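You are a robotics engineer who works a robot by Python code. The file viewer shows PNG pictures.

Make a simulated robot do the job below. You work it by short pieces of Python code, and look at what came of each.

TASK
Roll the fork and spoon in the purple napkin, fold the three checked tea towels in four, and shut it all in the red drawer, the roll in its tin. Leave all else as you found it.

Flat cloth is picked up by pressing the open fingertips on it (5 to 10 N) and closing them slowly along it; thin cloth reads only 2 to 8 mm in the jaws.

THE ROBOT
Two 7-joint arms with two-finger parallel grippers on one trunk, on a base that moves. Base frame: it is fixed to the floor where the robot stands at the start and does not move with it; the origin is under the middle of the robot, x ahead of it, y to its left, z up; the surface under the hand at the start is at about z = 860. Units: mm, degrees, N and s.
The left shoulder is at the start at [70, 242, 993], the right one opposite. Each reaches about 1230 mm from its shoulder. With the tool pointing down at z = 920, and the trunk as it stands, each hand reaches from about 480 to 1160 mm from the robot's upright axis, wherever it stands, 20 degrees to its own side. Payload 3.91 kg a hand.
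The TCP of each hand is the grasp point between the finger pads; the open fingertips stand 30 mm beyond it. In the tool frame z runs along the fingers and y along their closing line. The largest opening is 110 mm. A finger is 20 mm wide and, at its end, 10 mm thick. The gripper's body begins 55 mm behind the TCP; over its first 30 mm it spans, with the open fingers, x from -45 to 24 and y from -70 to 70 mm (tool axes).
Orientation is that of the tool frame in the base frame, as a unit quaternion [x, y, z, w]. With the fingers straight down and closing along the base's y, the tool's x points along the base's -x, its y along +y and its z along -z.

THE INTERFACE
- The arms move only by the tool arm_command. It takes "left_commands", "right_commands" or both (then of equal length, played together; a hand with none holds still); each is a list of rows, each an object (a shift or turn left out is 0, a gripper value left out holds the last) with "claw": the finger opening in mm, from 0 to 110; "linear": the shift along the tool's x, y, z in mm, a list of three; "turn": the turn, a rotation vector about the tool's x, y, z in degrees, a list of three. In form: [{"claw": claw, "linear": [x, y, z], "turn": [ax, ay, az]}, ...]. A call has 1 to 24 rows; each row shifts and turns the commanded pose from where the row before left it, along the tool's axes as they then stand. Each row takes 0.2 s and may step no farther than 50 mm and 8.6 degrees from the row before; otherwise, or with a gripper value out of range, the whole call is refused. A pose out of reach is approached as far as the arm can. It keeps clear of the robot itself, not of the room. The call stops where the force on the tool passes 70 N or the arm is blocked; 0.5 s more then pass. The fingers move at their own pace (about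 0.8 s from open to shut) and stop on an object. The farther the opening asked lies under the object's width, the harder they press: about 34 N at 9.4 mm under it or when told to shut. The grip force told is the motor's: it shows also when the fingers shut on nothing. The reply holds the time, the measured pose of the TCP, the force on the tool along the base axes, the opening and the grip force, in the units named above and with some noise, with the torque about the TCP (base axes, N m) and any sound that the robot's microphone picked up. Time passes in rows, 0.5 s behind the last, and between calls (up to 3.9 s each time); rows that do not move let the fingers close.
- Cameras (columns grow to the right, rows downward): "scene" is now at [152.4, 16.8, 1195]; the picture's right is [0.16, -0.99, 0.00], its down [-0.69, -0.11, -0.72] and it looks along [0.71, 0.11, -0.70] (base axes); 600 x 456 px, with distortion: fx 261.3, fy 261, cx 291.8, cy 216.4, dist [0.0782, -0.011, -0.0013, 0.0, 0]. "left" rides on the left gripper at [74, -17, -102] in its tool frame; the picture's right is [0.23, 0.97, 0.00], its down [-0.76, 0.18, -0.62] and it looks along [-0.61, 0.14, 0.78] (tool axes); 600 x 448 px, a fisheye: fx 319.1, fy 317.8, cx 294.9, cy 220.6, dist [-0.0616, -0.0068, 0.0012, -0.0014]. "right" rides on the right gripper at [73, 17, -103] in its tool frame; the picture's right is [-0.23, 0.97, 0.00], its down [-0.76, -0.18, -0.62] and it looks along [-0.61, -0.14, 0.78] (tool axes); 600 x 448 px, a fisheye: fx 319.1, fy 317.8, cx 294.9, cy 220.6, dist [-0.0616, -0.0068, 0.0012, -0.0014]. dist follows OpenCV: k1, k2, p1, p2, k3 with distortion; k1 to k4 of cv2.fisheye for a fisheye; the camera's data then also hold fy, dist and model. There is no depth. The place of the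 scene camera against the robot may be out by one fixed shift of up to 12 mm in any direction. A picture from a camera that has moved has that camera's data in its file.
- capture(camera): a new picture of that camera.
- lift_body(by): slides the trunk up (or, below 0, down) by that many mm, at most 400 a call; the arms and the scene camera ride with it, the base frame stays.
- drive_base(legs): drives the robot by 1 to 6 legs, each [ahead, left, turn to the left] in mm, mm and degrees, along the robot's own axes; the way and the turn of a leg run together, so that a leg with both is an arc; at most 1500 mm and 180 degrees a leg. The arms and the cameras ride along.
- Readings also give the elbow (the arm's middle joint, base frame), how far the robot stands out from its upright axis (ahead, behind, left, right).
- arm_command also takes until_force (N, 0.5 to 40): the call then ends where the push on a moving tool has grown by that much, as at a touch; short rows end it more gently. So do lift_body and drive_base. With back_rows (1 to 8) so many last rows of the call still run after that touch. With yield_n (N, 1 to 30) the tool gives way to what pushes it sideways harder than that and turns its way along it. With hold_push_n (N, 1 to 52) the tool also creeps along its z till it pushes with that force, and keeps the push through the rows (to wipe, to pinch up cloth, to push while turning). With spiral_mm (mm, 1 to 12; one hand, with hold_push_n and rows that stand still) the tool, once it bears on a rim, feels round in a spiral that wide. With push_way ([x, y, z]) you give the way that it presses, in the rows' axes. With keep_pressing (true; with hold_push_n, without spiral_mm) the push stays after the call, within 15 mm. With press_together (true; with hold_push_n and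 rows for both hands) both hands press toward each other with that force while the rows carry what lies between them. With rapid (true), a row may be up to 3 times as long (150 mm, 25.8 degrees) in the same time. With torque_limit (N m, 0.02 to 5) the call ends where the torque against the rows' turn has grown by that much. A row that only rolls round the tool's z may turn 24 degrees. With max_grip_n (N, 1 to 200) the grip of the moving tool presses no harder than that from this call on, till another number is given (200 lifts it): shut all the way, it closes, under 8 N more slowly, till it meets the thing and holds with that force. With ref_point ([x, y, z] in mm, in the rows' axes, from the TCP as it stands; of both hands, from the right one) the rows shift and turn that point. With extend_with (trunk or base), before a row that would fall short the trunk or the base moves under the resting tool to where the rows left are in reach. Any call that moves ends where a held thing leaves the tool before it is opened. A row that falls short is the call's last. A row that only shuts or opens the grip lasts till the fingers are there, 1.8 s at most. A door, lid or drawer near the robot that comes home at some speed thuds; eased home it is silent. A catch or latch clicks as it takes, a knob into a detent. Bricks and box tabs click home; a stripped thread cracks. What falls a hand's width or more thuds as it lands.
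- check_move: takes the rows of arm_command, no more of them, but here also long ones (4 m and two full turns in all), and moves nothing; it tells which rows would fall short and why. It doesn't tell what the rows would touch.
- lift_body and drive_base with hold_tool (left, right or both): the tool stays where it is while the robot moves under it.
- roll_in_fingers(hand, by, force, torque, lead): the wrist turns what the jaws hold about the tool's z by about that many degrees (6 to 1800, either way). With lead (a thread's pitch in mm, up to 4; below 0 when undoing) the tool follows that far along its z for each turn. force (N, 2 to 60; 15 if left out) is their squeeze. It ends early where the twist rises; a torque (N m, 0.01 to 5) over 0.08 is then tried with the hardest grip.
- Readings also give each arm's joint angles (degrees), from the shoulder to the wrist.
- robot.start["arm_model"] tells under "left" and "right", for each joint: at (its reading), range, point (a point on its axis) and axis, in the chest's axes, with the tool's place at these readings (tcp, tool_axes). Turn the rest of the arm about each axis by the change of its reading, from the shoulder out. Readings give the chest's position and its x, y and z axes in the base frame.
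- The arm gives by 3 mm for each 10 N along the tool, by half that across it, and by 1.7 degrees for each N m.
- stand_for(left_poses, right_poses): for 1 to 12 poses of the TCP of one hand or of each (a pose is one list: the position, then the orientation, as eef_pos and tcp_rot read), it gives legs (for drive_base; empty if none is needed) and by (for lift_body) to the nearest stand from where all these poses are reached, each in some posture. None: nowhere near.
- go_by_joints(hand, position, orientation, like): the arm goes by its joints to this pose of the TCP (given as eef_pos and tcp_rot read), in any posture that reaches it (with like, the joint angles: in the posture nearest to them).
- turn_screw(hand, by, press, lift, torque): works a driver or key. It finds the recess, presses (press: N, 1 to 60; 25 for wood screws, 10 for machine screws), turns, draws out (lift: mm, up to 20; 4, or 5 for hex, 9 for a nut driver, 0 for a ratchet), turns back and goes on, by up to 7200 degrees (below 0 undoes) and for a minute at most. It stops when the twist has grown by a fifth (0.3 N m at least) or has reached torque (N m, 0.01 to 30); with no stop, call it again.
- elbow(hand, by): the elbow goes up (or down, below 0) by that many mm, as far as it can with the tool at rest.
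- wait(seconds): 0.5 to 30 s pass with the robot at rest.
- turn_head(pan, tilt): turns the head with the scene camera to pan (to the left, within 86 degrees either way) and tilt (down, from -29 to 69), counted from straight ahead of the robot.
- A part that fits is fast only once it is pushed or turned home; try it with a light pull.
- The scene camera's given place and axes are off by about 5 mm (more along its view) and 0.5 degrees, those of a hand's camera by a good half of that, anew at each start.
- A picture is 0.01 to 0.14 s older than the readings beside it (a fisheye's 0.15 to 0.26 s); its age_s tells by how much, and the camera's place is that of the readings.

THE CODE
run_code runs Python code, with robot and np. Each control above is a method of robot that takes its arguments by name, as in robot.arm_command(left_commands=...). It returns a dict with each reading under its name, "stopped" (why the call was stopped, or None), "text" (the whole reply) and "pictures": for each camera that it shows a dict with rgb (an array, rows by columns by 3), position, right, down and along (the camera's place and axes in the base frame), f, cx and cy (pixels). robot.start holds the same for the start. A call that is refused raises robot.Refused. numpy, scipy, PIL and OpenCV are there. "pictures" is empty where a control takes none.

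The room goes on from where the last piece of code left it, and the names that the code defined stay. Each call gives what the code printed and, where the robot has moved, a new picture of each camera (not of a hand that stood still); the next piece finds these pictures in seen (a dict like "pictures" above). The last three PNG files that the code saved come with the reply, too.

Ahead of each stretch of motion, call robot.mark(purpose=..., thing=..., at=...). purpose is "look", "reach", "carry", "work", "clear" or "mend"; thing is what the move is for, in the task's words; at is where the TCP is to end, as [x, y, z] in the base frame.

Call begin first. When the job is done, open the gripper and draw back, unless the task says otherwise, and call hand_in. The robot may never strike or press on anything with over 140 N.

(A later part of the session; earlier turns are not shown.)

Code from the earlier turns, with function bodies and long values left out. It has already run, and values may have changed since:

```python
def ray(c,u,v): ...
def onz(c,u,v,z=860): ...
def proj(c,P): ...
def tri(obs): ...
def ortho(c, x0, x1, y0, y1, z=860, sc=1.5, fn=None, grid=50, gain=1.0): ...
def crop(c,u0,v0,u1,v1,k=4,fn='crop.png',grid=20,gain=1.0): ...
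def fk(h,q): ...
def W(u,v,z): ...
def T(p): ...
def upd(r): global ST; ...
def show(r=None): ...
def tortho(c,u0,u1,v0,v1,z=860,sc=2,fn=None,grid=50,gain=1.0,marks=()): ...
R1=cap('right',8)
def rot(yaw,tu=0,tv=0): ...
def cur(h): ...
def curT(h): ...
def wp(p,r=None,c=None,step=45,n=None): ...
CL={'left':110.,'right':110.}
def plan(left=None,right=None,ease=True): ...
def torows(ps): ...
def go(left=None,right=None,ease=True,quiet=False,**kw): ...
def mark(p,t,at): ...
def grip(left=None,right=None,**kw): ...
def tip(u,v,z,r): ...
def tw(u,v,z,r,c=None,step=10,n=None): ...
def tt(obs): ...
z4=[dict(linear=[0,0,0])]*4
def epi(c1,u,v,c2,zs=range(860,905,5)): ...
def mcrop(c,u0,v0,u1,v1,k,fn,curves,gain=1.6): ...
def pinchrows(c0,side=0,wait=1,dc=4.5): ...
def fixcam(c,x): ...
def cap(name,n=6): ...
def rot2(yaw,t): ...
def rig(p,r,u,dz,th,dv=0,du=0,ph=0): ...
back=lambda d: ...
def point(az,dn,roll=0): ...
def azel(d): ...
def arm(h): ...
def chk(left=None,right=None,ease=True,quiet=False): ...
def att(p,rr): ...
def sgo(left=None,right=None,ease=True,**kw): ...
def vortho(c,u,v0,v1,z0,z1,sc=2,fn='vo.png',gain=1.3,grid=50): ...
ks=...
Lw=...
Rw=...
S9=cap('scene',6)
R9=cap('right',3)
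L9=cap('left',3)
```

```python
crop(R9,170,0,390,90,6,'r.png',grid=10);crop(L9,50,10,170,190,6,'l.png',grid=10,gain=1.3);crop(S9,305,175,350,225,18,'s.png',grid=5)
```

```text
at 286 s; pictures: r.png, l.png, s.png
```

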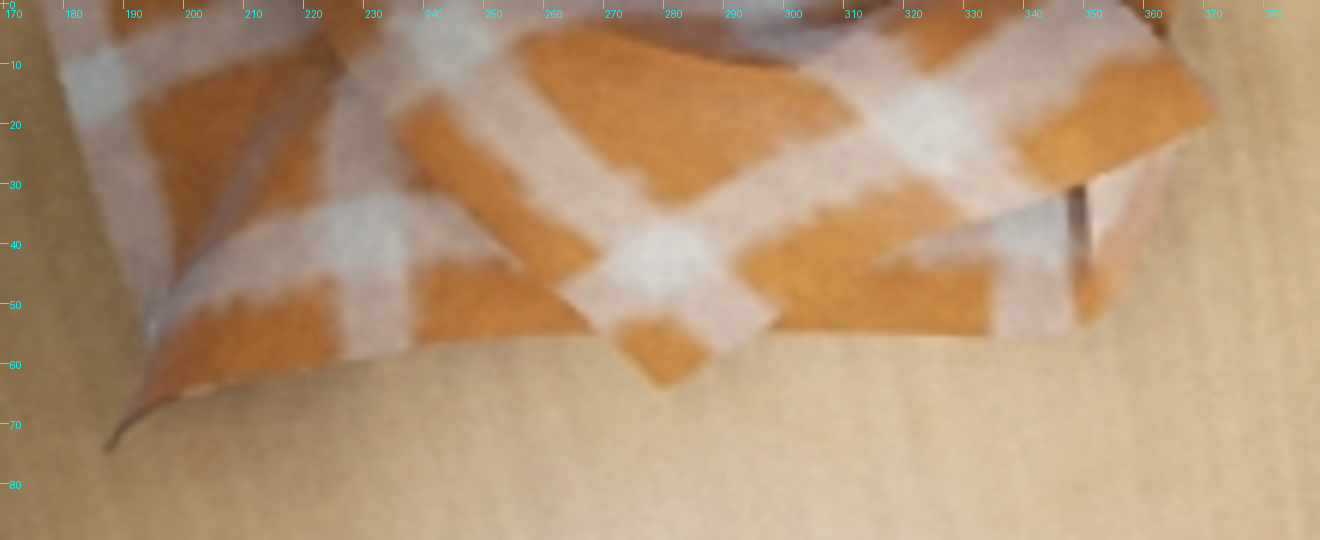

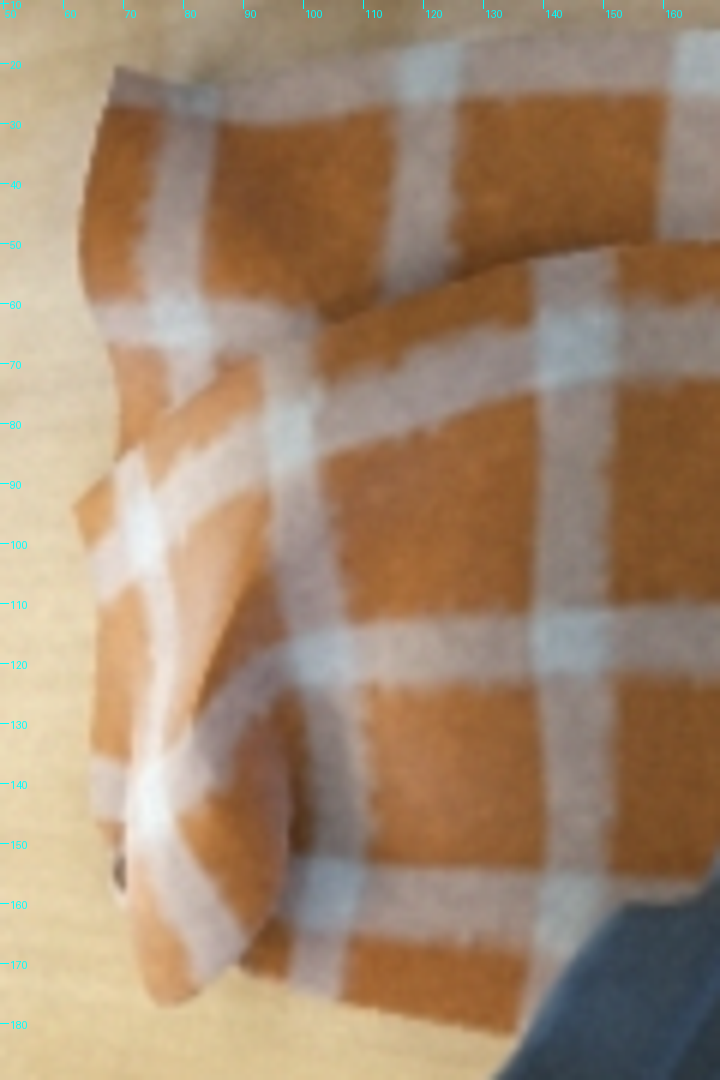

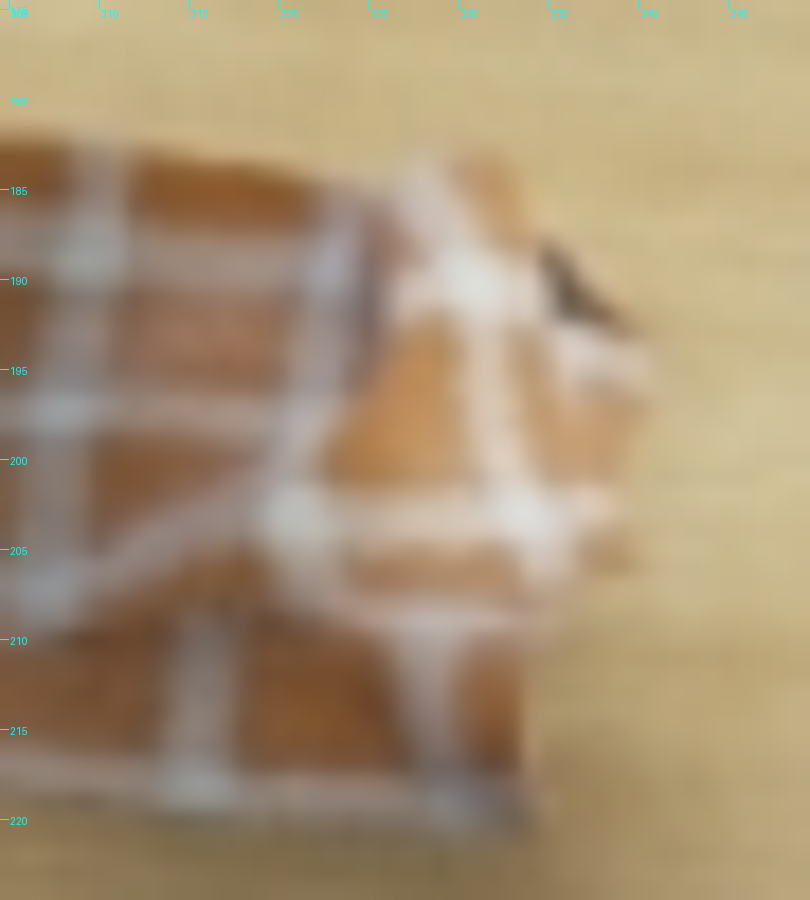

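```python
P={'corner':[(R9,280,64),(L9,61.5,95),(S9,339.5,206)],'cross11':[(R9,280,43),(L9,73,97),(S9,333,203.3)],'cross21':[(R9,325,21),(L9,74,143),(S9,330.5,190.5)],'cross12':[(R9,243,7),(L9,98,81),(S9,320.5,203.5)],
'loop top':[(R9,372,18),(L9,76,177),(S9,332,183)],'botcorner':[(R9,187,74),(L9,68.5,20.5),(S9,333.5,220.5)],'botcross2':[(R9,230,38),(L9,79,63),(S9,328,209)]}
for k,a in P.items(): print(k,*tt(a))
```

```text
corner [362.4 448.4 859.5] [1.6 2.9 3. ]
cross11 [365.4 469.9 864.2] [1.9 1.4 3.1]
cross21 [406.7 484.1 884.6] [0.9 1.6 2.4]
cross12 [343.8 511.6 876.1] [1.3 1.7 2.4]
loop top [445.6 482.5 887.2] [0.4 1.3 1.6]
botcorner [278.5 463.9 872.2] [1.5 3.2 4.2]
botcross2 [325.7 485.2 873.3] [0.9 2.4 3. ]
at 286 s; pictures: none, as the robot has not moved
```

```python
mark('reach','orange tea towel',(378,662,895))
r=sgo([wp((378,662,930),rot(2),72,30),wp((378,662,896),rot(2),72,15)],None,quiet=True)
r=upd(robot.arm_command(left_commands=z4+pinchrows(72,0,0,5.5),hold_push_n=8));CL['left']=0.;show(r)
S9=cap('scene',3);L9=cap('left',2);crop(S9,195,155,365,240,8,'s.png',grid=10);crop(L9,100,0,500,290,3,'l.png',gain=1.2)
```

```text
left T [378.7 662.1 891.8] w 3.6 g 9.8 F [0.2, 1.1, 7.4] q [100, 35, -121, 92, 97, -64, 55]
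right T [ 370.3  419.7 1050.1] w 68.6 g 0.0 F [-0.2, 0.1, 0.4] q [113, 24, -122, 92, -70, 68, -34]
at 293 s; pictures: scene, left, s.png, l.png
```

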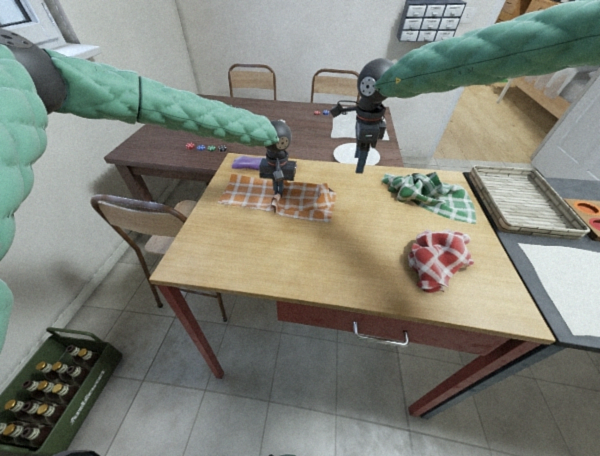

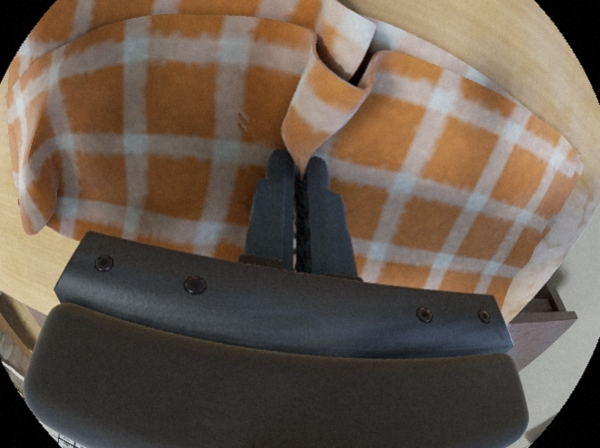

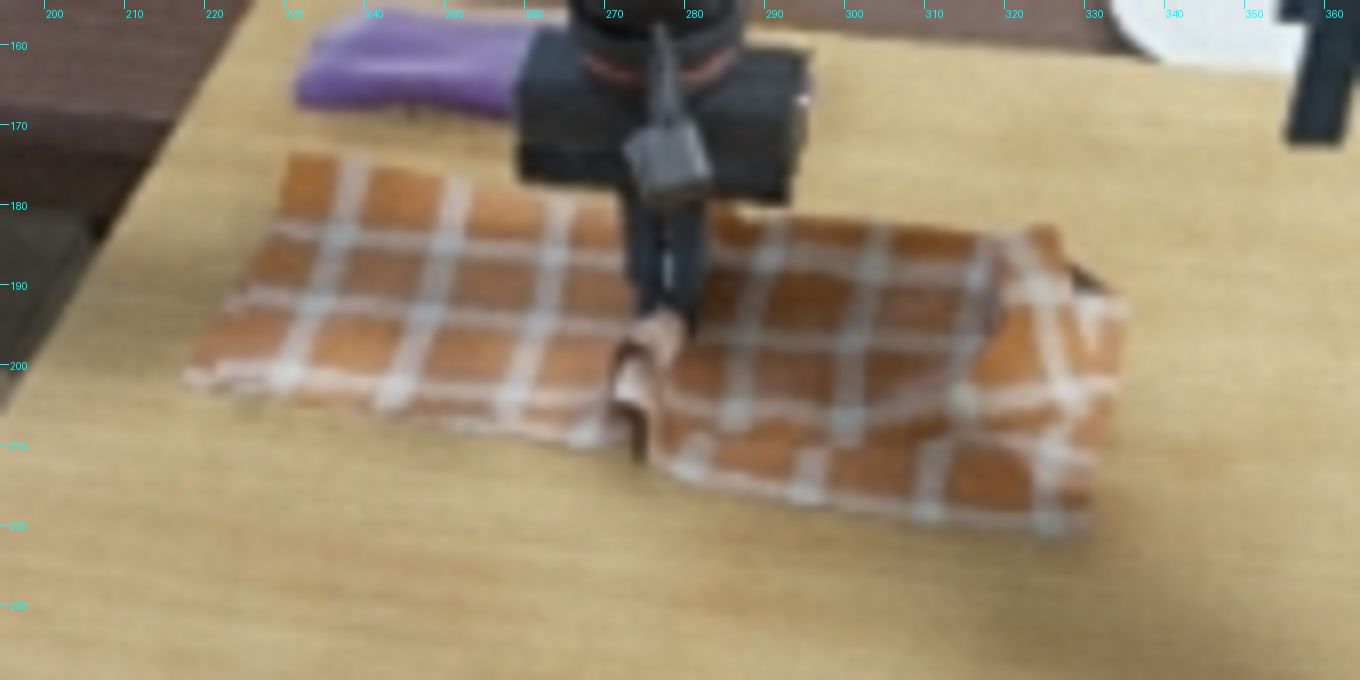

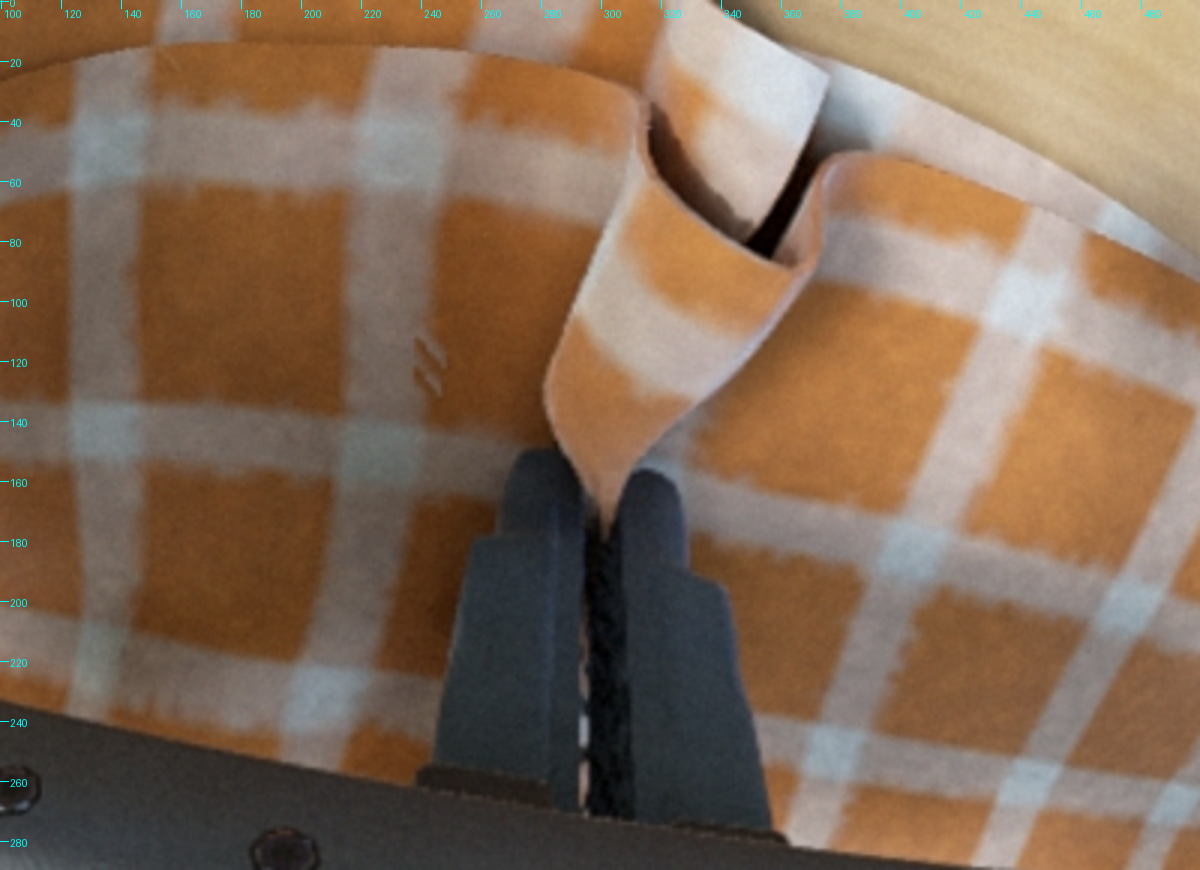

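```python
mark('work','orange tea towel',(378,662,1150))
r=sgo([wp((378,662,930),rot(2),None,14),wp((378,655,1150),rot(0),None,35)],None)
S9=cap('scene',4);L9=cap('left',2);R9=cap('right',2);crop(S9,220,70,340,220,7,'s.png',grid=10,gain=1.2);crop(L9,170,0,430,260,4,'l.png',gain=1.2)
```

```text
left T [ 377.6  654.  1146. ] w 3.6 g 9.8 F [0.4, -0.1, -1.0] q [114, 36, -114, 93, 109, -80, 51]
right T [ 370.4  419.8 1050.2] w 68.6 g 0.0 F [-0.1, -0.2, 0.2] q [113, 24, -122, 92, -70, 68, -34]
at 298 s; pictures: scene, left, s.png, l.png
```

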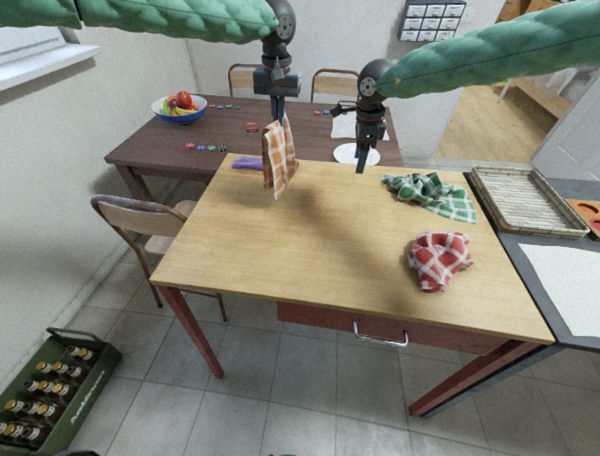

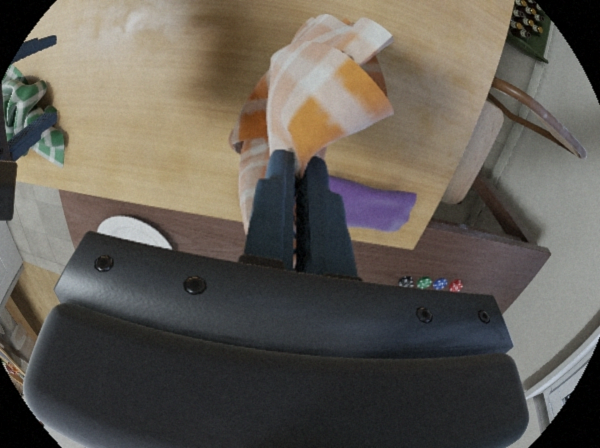

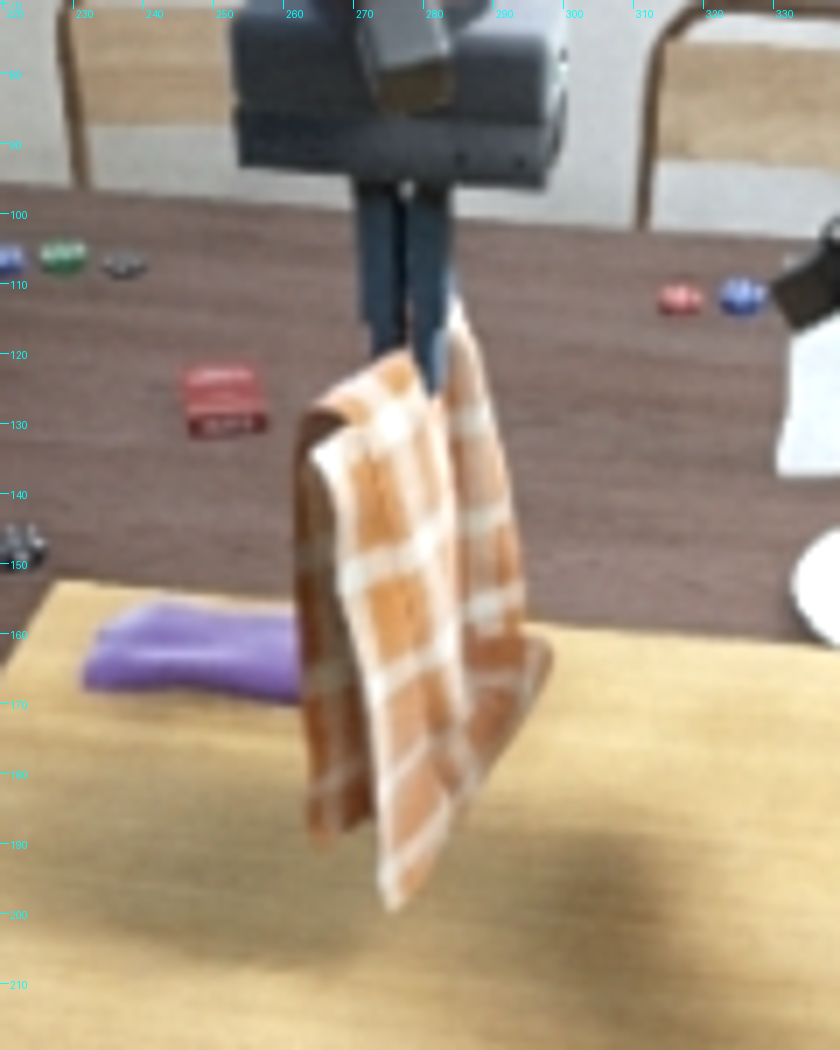

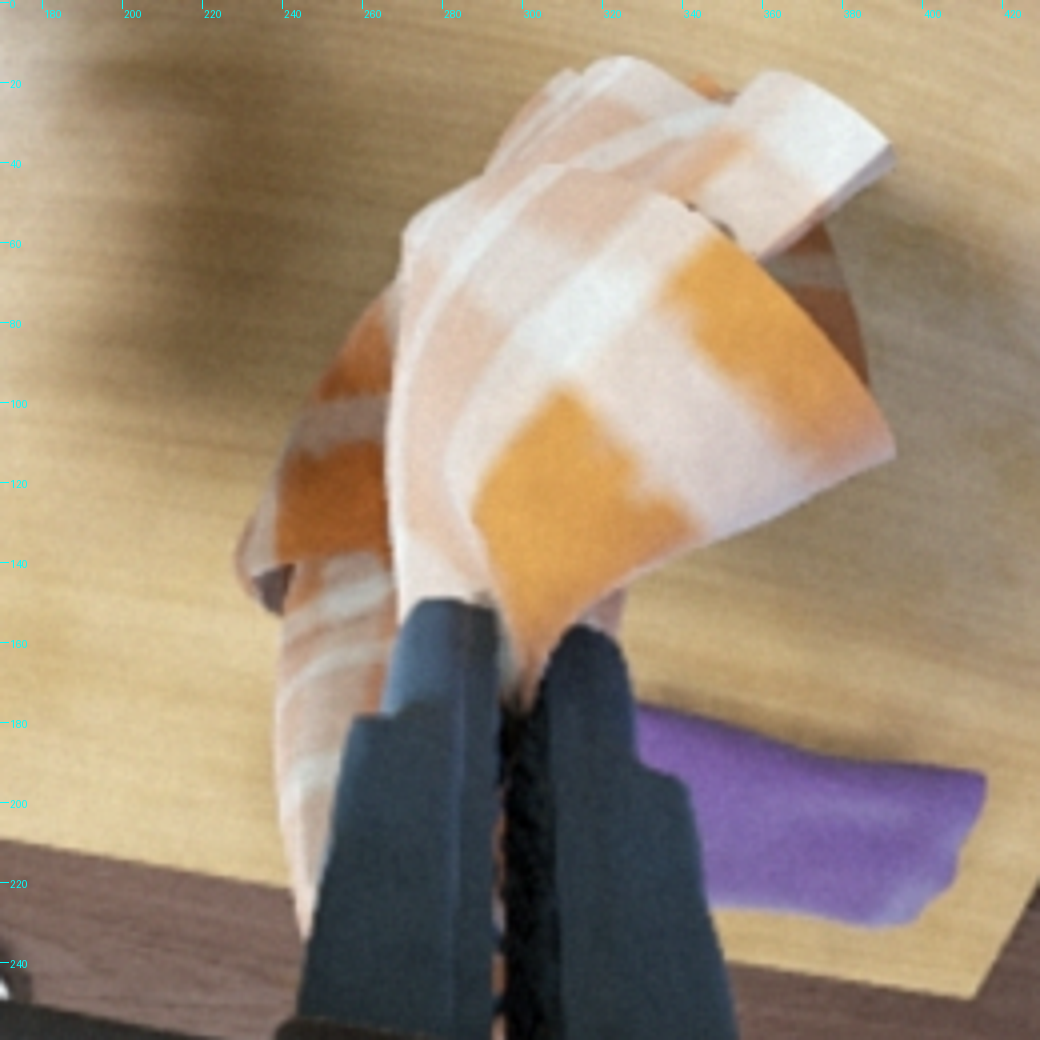

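```python
mark('work','orange tea towel',(215,800,1140))
r=sgo([wp((215,790,1140),rot(-90),None,30)],None)
S9=cap('scene',6);L9=cap('left',2);vortho(S9,215,660,920,840,1160,3.4)
```

```text
left T [ 215.8  790.7 1138.3] w 3.6 g 9.2 F [0.4, -0.2, -0.7] q [116, 60, -110, 117, 101, -86, -36]
right T [ 370.5  419.7 1050. ] w 68.6 g 0.0 F [-0.2, 0.4, 0.1] q [112, 24, -122, 92, -69, 68, -34]
at 303 s; pictures: scene, left, vo.png
```

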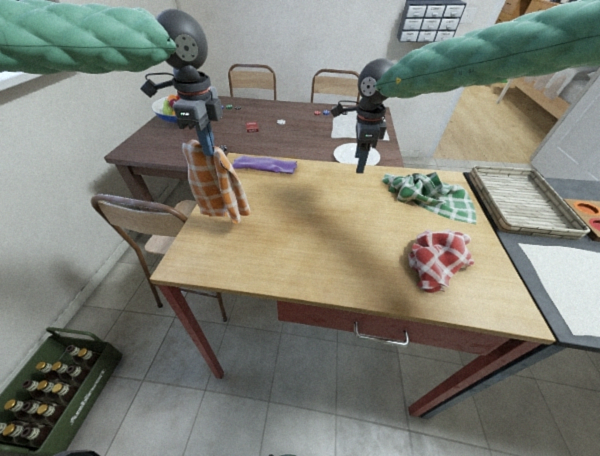

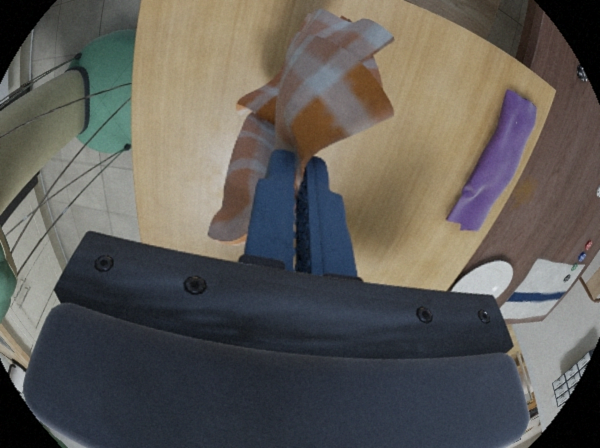

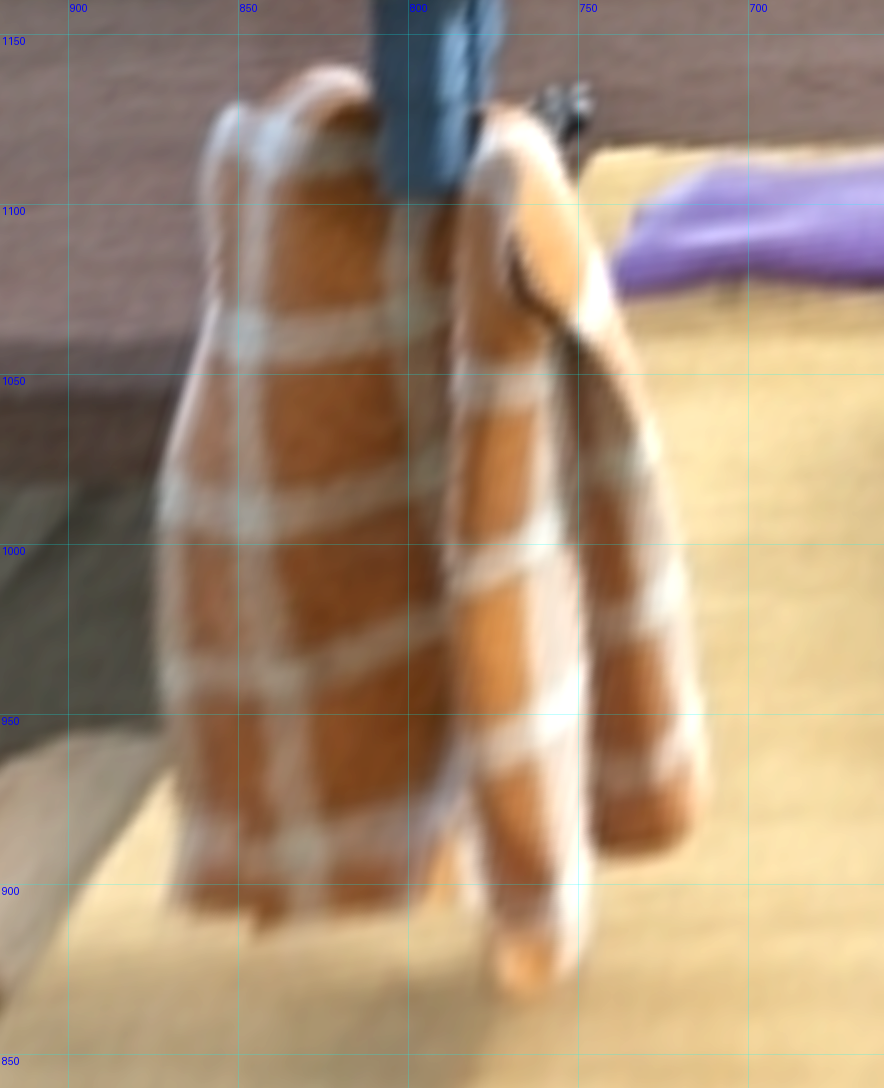

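```python
ks=[((222,792,1070),0),((275,792,1000),6),((350,792,940),14),((415,792,902),24),((455,792,884),30)]
mark('work','orange tea towel',(470,792,910))
r=sgo([tw(*a,rot(-90,t),None,24) for a,t in ks],None)
S9=cap('scene',6);L9=cap('left',2);crop(S9,195,140,305,240,9,'s.png',grid=10);crop(L9,30,0,450,290,3,'l.png',gain=1.2)
```

```text
left T [470.  790.9 910.5] w 3.4 g 9.5 F [0.7, -0.1, -0.8] q [90, 28, -113, 54, 116, -99, -68]
right T [ 369.8  420.3 1050.3] w 68.6 g 0.0 F [-0.7, 0.0, 0.1] q [113, 24, -122, 93, -70, 68, -34]
at 307 s; pictures: scene, left, s.png, l.png
```

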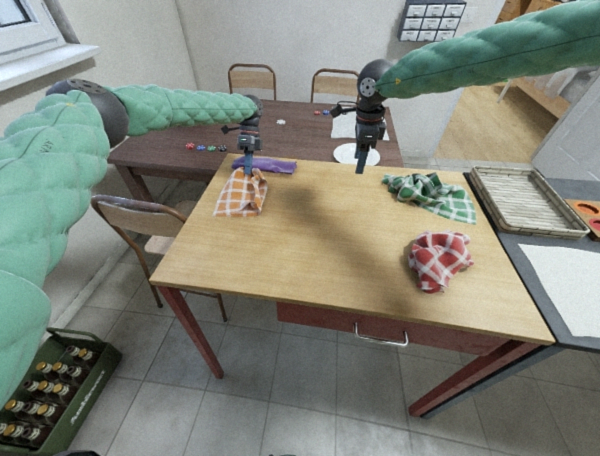

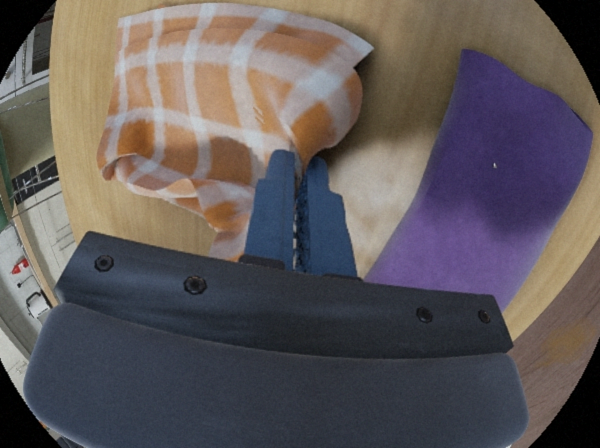

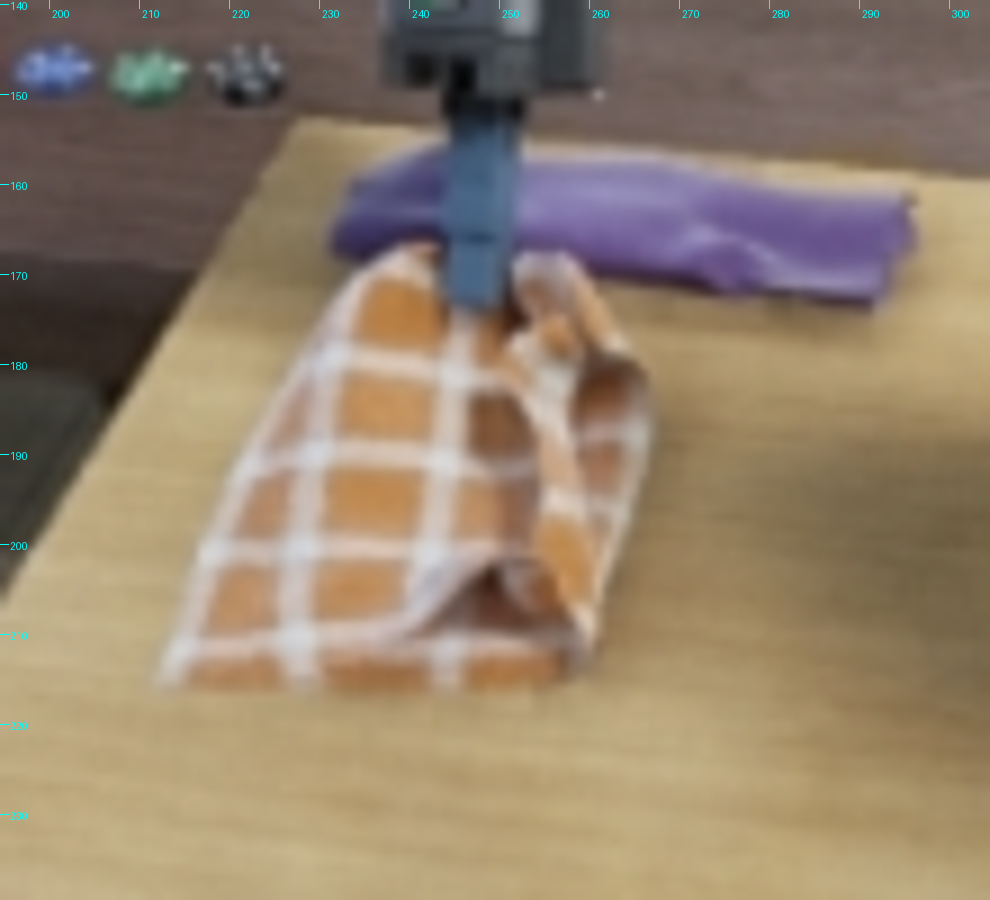

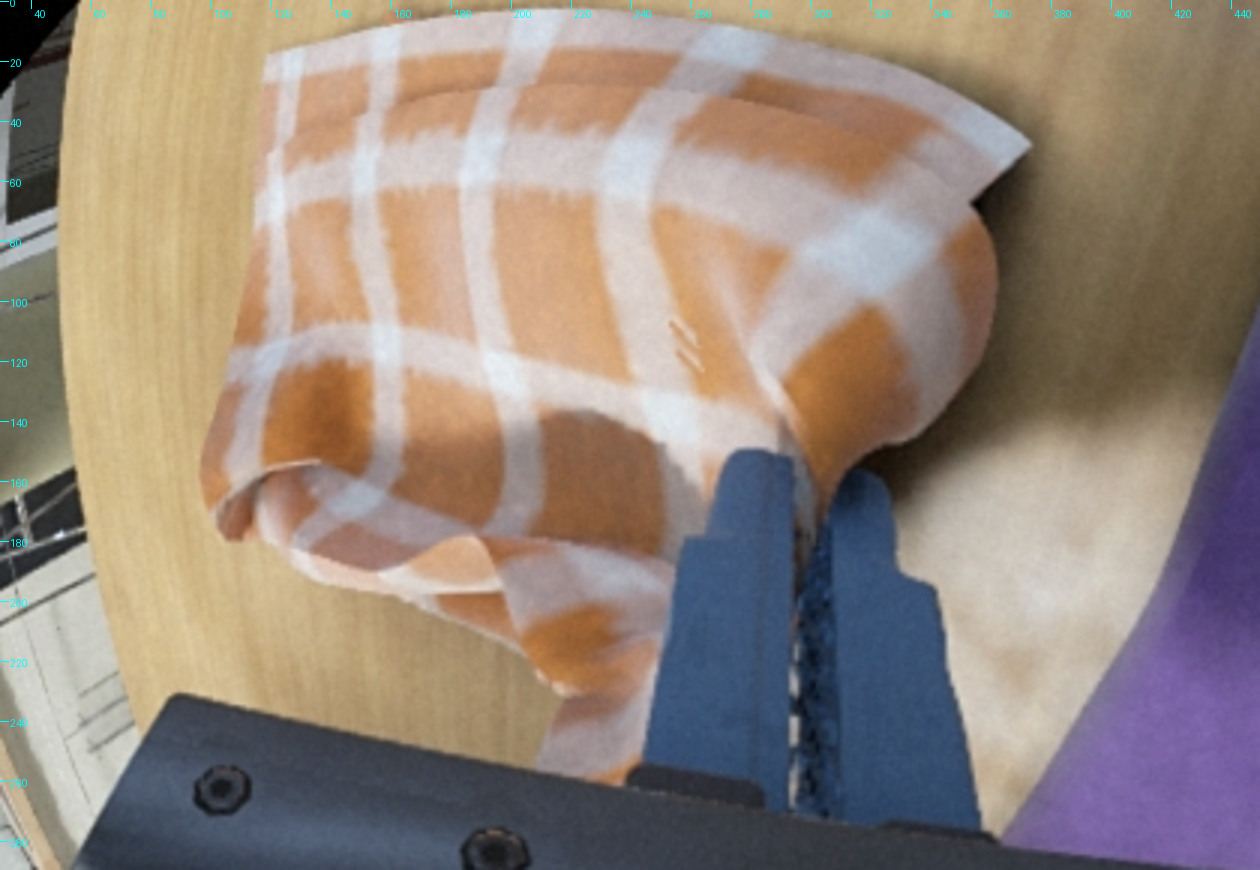

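```python
mark('clear','orange tea towel',(380,800,1030))
Lw=[tw(462,792,875,rot(-90,30),None,n=2),tw(464,792,878,rot(-90,30),34,n=3),tw(478,792,935,rot(-90,20),46,n=3),wp((380,775,1040),rot(-90,0),100,n=5)]
r=sgo(Lw,None,ease=False)
S9=cap('scene',6);L9=cap('left',3);crop(S9,195,140,305,240,9,'s.png',grid=10);crop(L9,100,0,480,290,3,'l.png',gain=1.2)
```

```text
left T [ 379.5  775.7 1040.4] w 100.3 g 0.1 F [0.5, -0.1, -0.1] q [107, 46, -114, 94, 100, -77, -46]
right T [ 369.6  420.5 1050.7] w 68.6 g 0.1 F [-0.5, 0.0, 0.2] q [113, 24, -122, 92, -70, 68, -34]
at 312 s; pictures: scene, left, s.png, l.png
```

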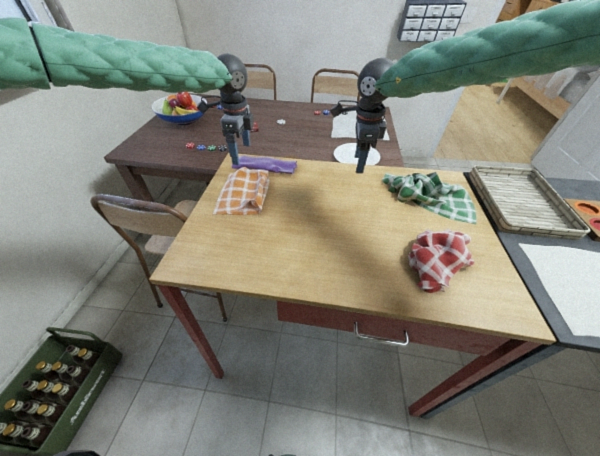

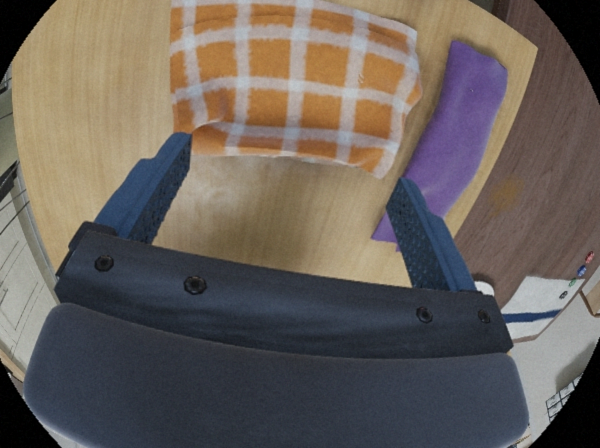

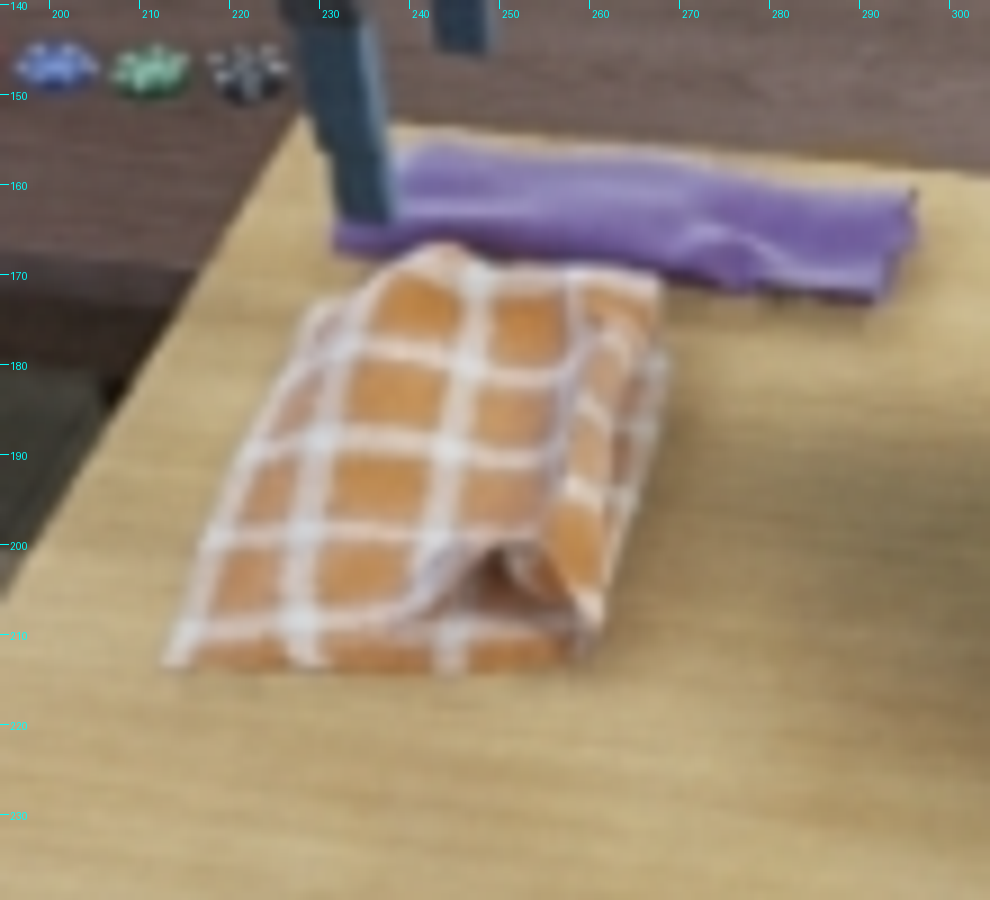

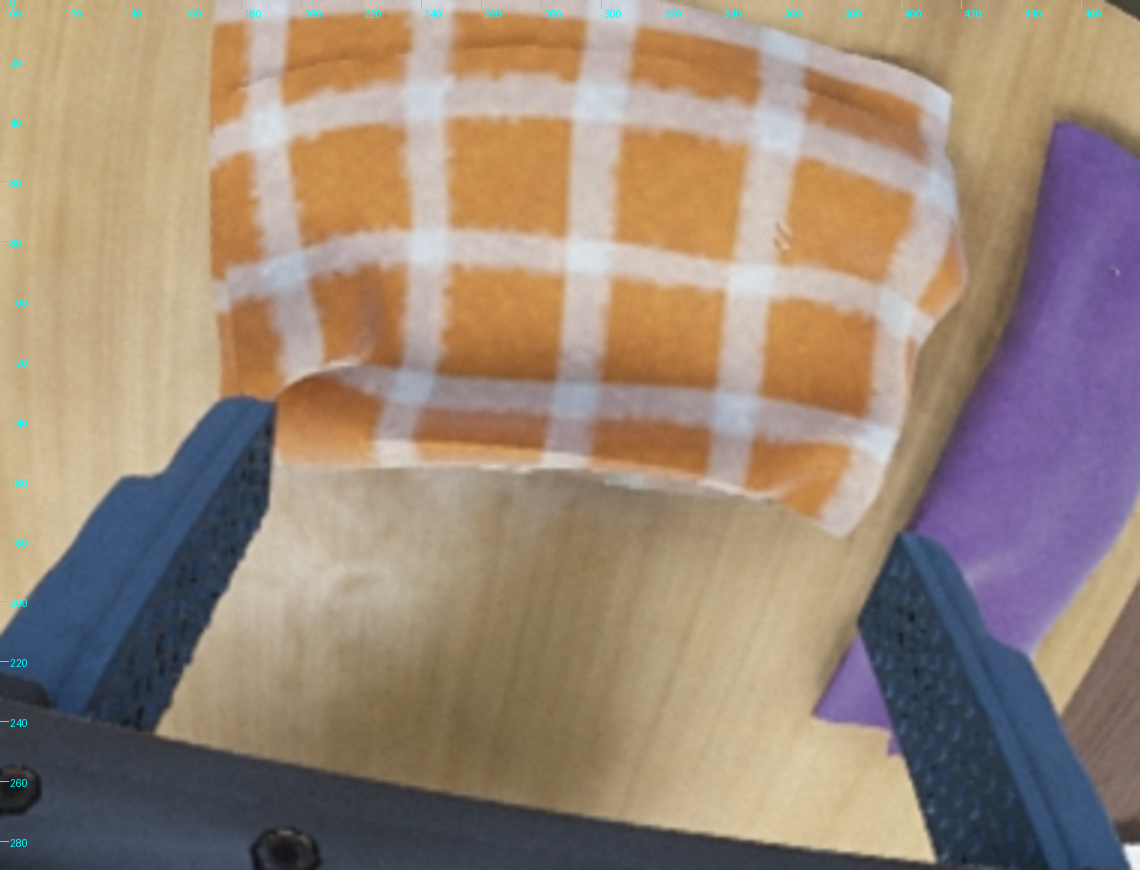

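```python
mark('reach','red tea towel',(195,205,1050))
r=sgo(None,[wp((195,205,1050),rot(-90),60,35)])
S10=cap('scene',8);R10=cap('right',8);crop(R10,130,0,480,260,4,'r.png',grid=10);crop(S10,390,215,490,305,11,'s.png',grid=5);crop(R1,170,0,300,130,8,'r1.png',grid=10)
```

```text
left T [ 380.1  774.8 1040.6] w 100.3 g 0.1 F [0.6, -0.2, -0.3] q [106, 46, -114, 94, 100, -77, -46]
right T [ 195.2  205.  1049.4] w 59.5 g 0.0 F [-0.7, -0.1, -0.1] q [118, 55, -123, 121, -82, 74, -30]
at 315 s; pictures: scene, right, r.png, s.png, r1.png
```

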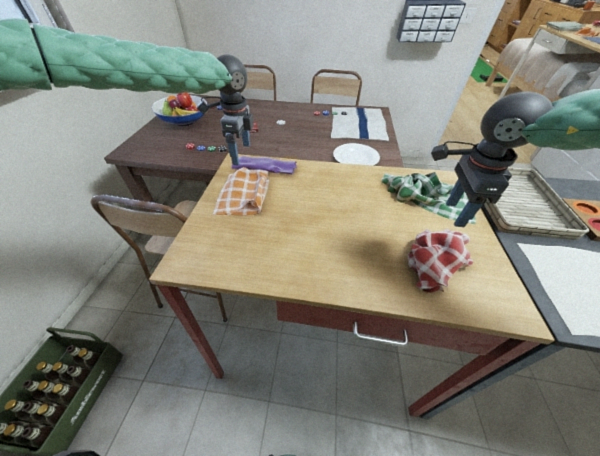

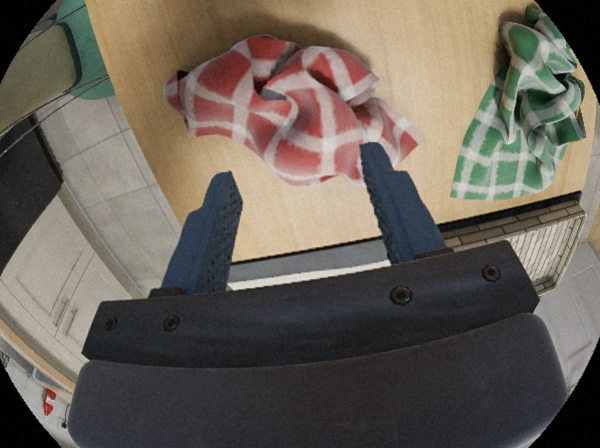

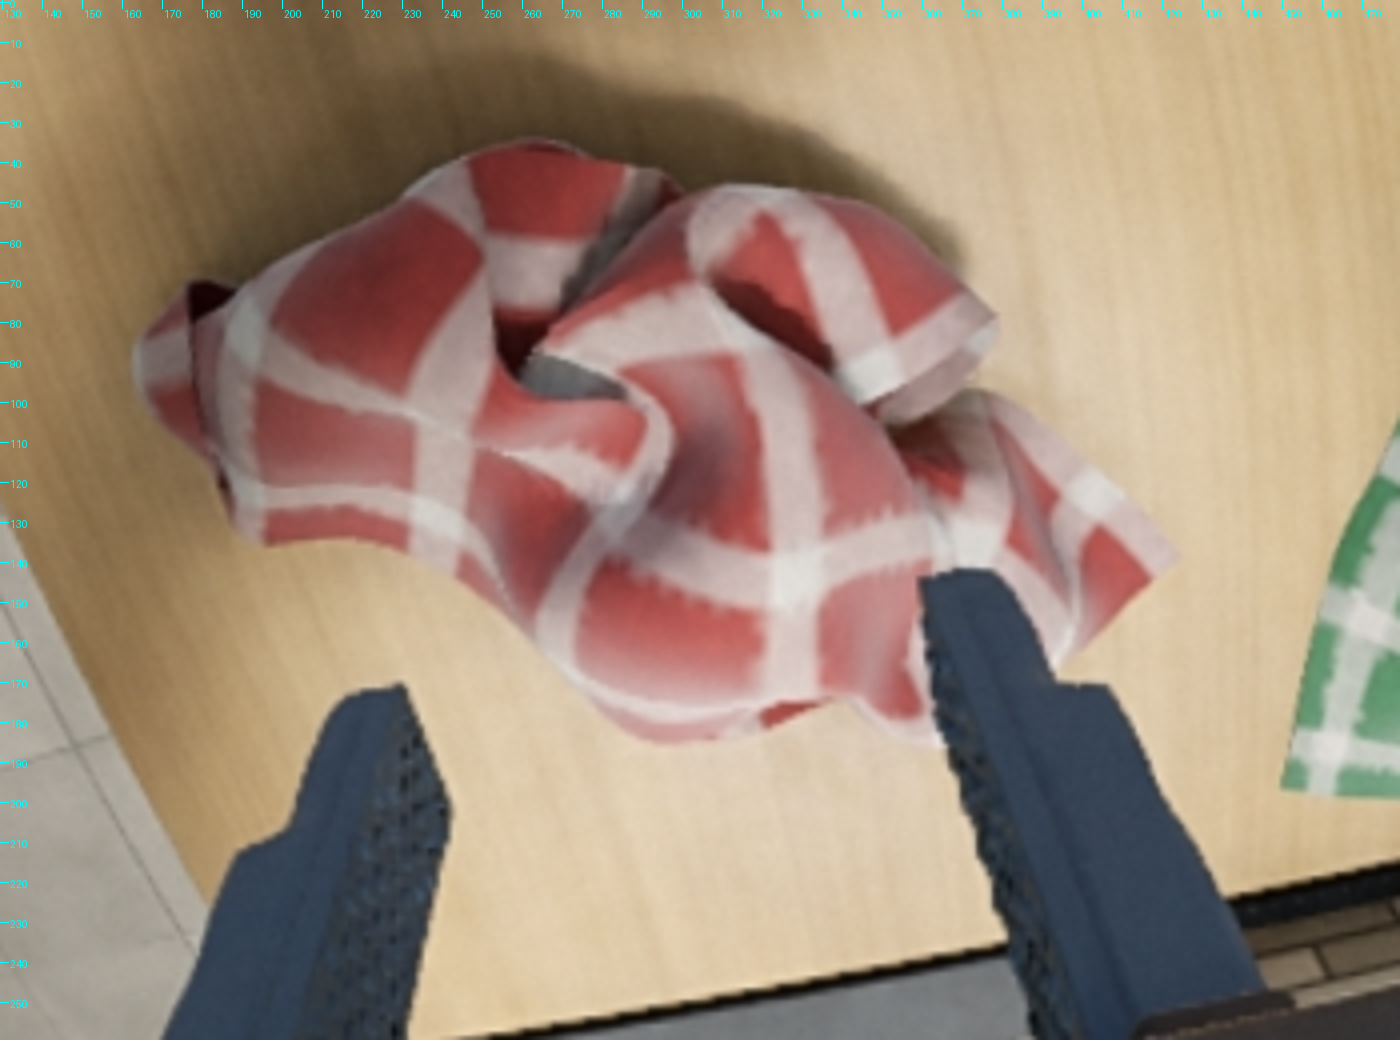

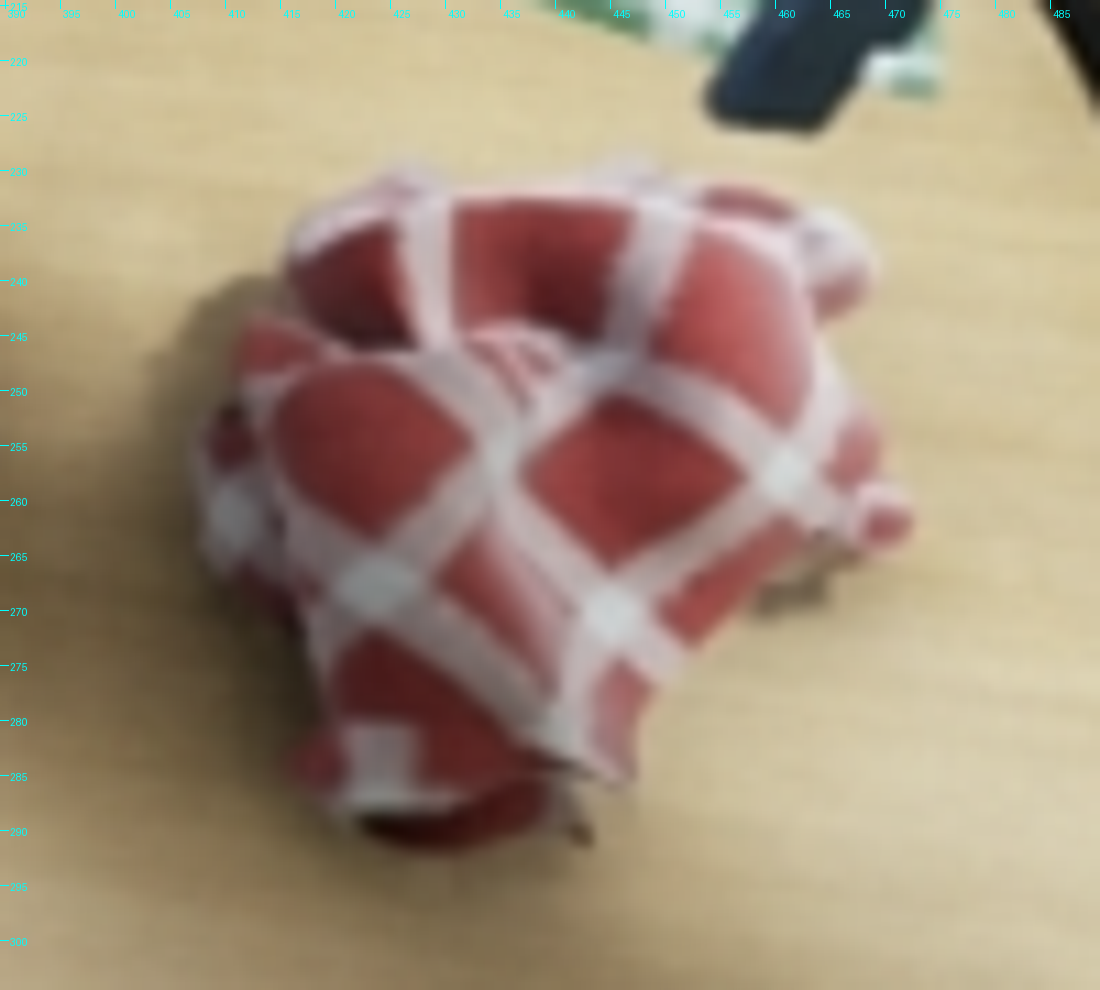

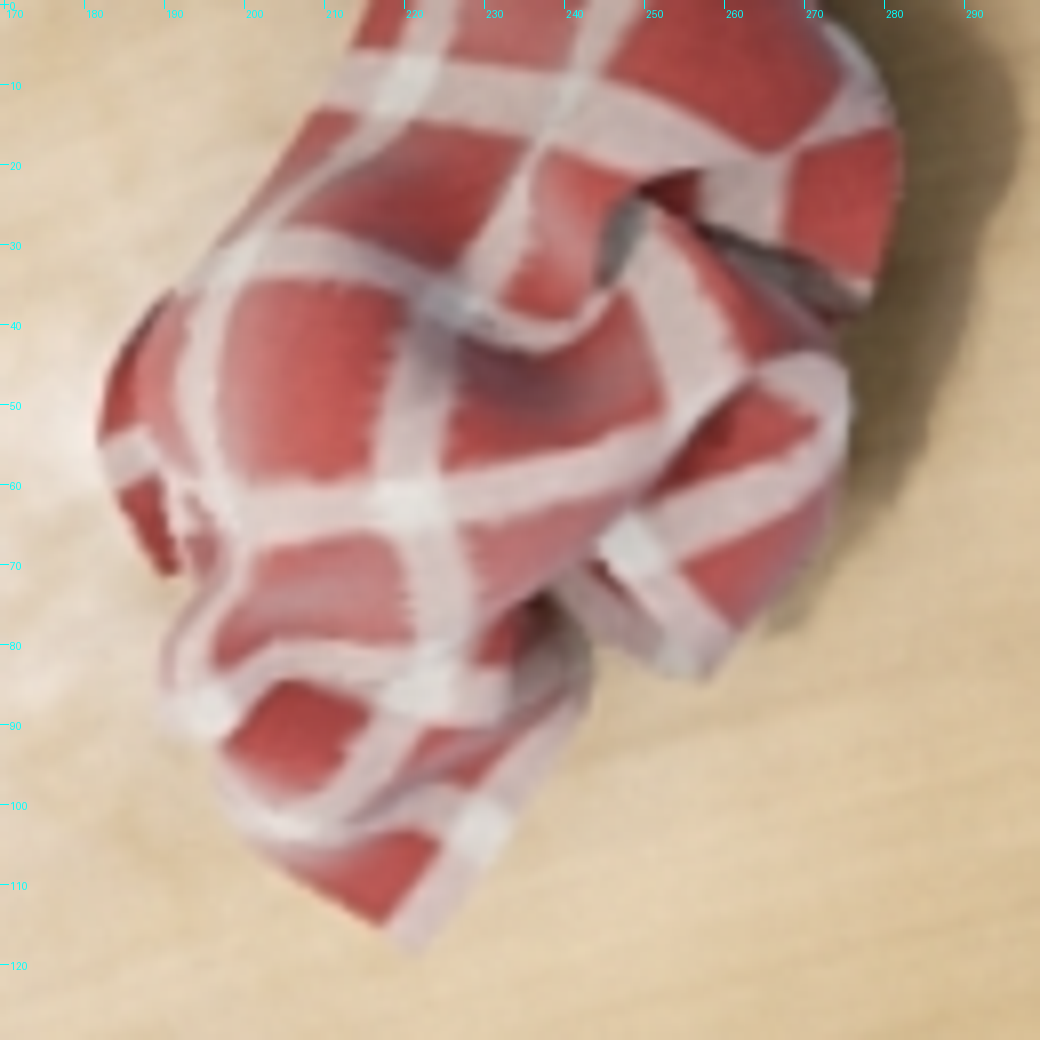

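```python
P={'corner':[(R10,425,138),(R1,221.5,119)],'cross':[(R10,403,122),(R1,229.5,103)],'edge2':[(R10,394,167),(R1,198,102)],'edge1':[(R10,378,98),(R1,243.5,86)],'cross2':[(R10,371,136),(R1,222,86)],'ruck':[(R10,395,155),(R1,206,102)]}
for k,a in P.items(): print(k,*tt(a))
tortho(R10,200,340,70,230,864,6,'o.png',grid=20)
```

```text
corner [314.9 129.8 860. ] [2. 2.]
cross [292.7 149.9 855.3] [1.9 1.9]
edge2 [275.5 100.9 860.1] [3.7 3.7]
edge1 [270.5 179.6 853.8] [1.1 1.1]
cross2 [252.5 157.2 892.4] [0.4 0.4]
ruck [280.4 111.4 853. ] [2.7 2.7]
at 315 s; pictures: o.png
```

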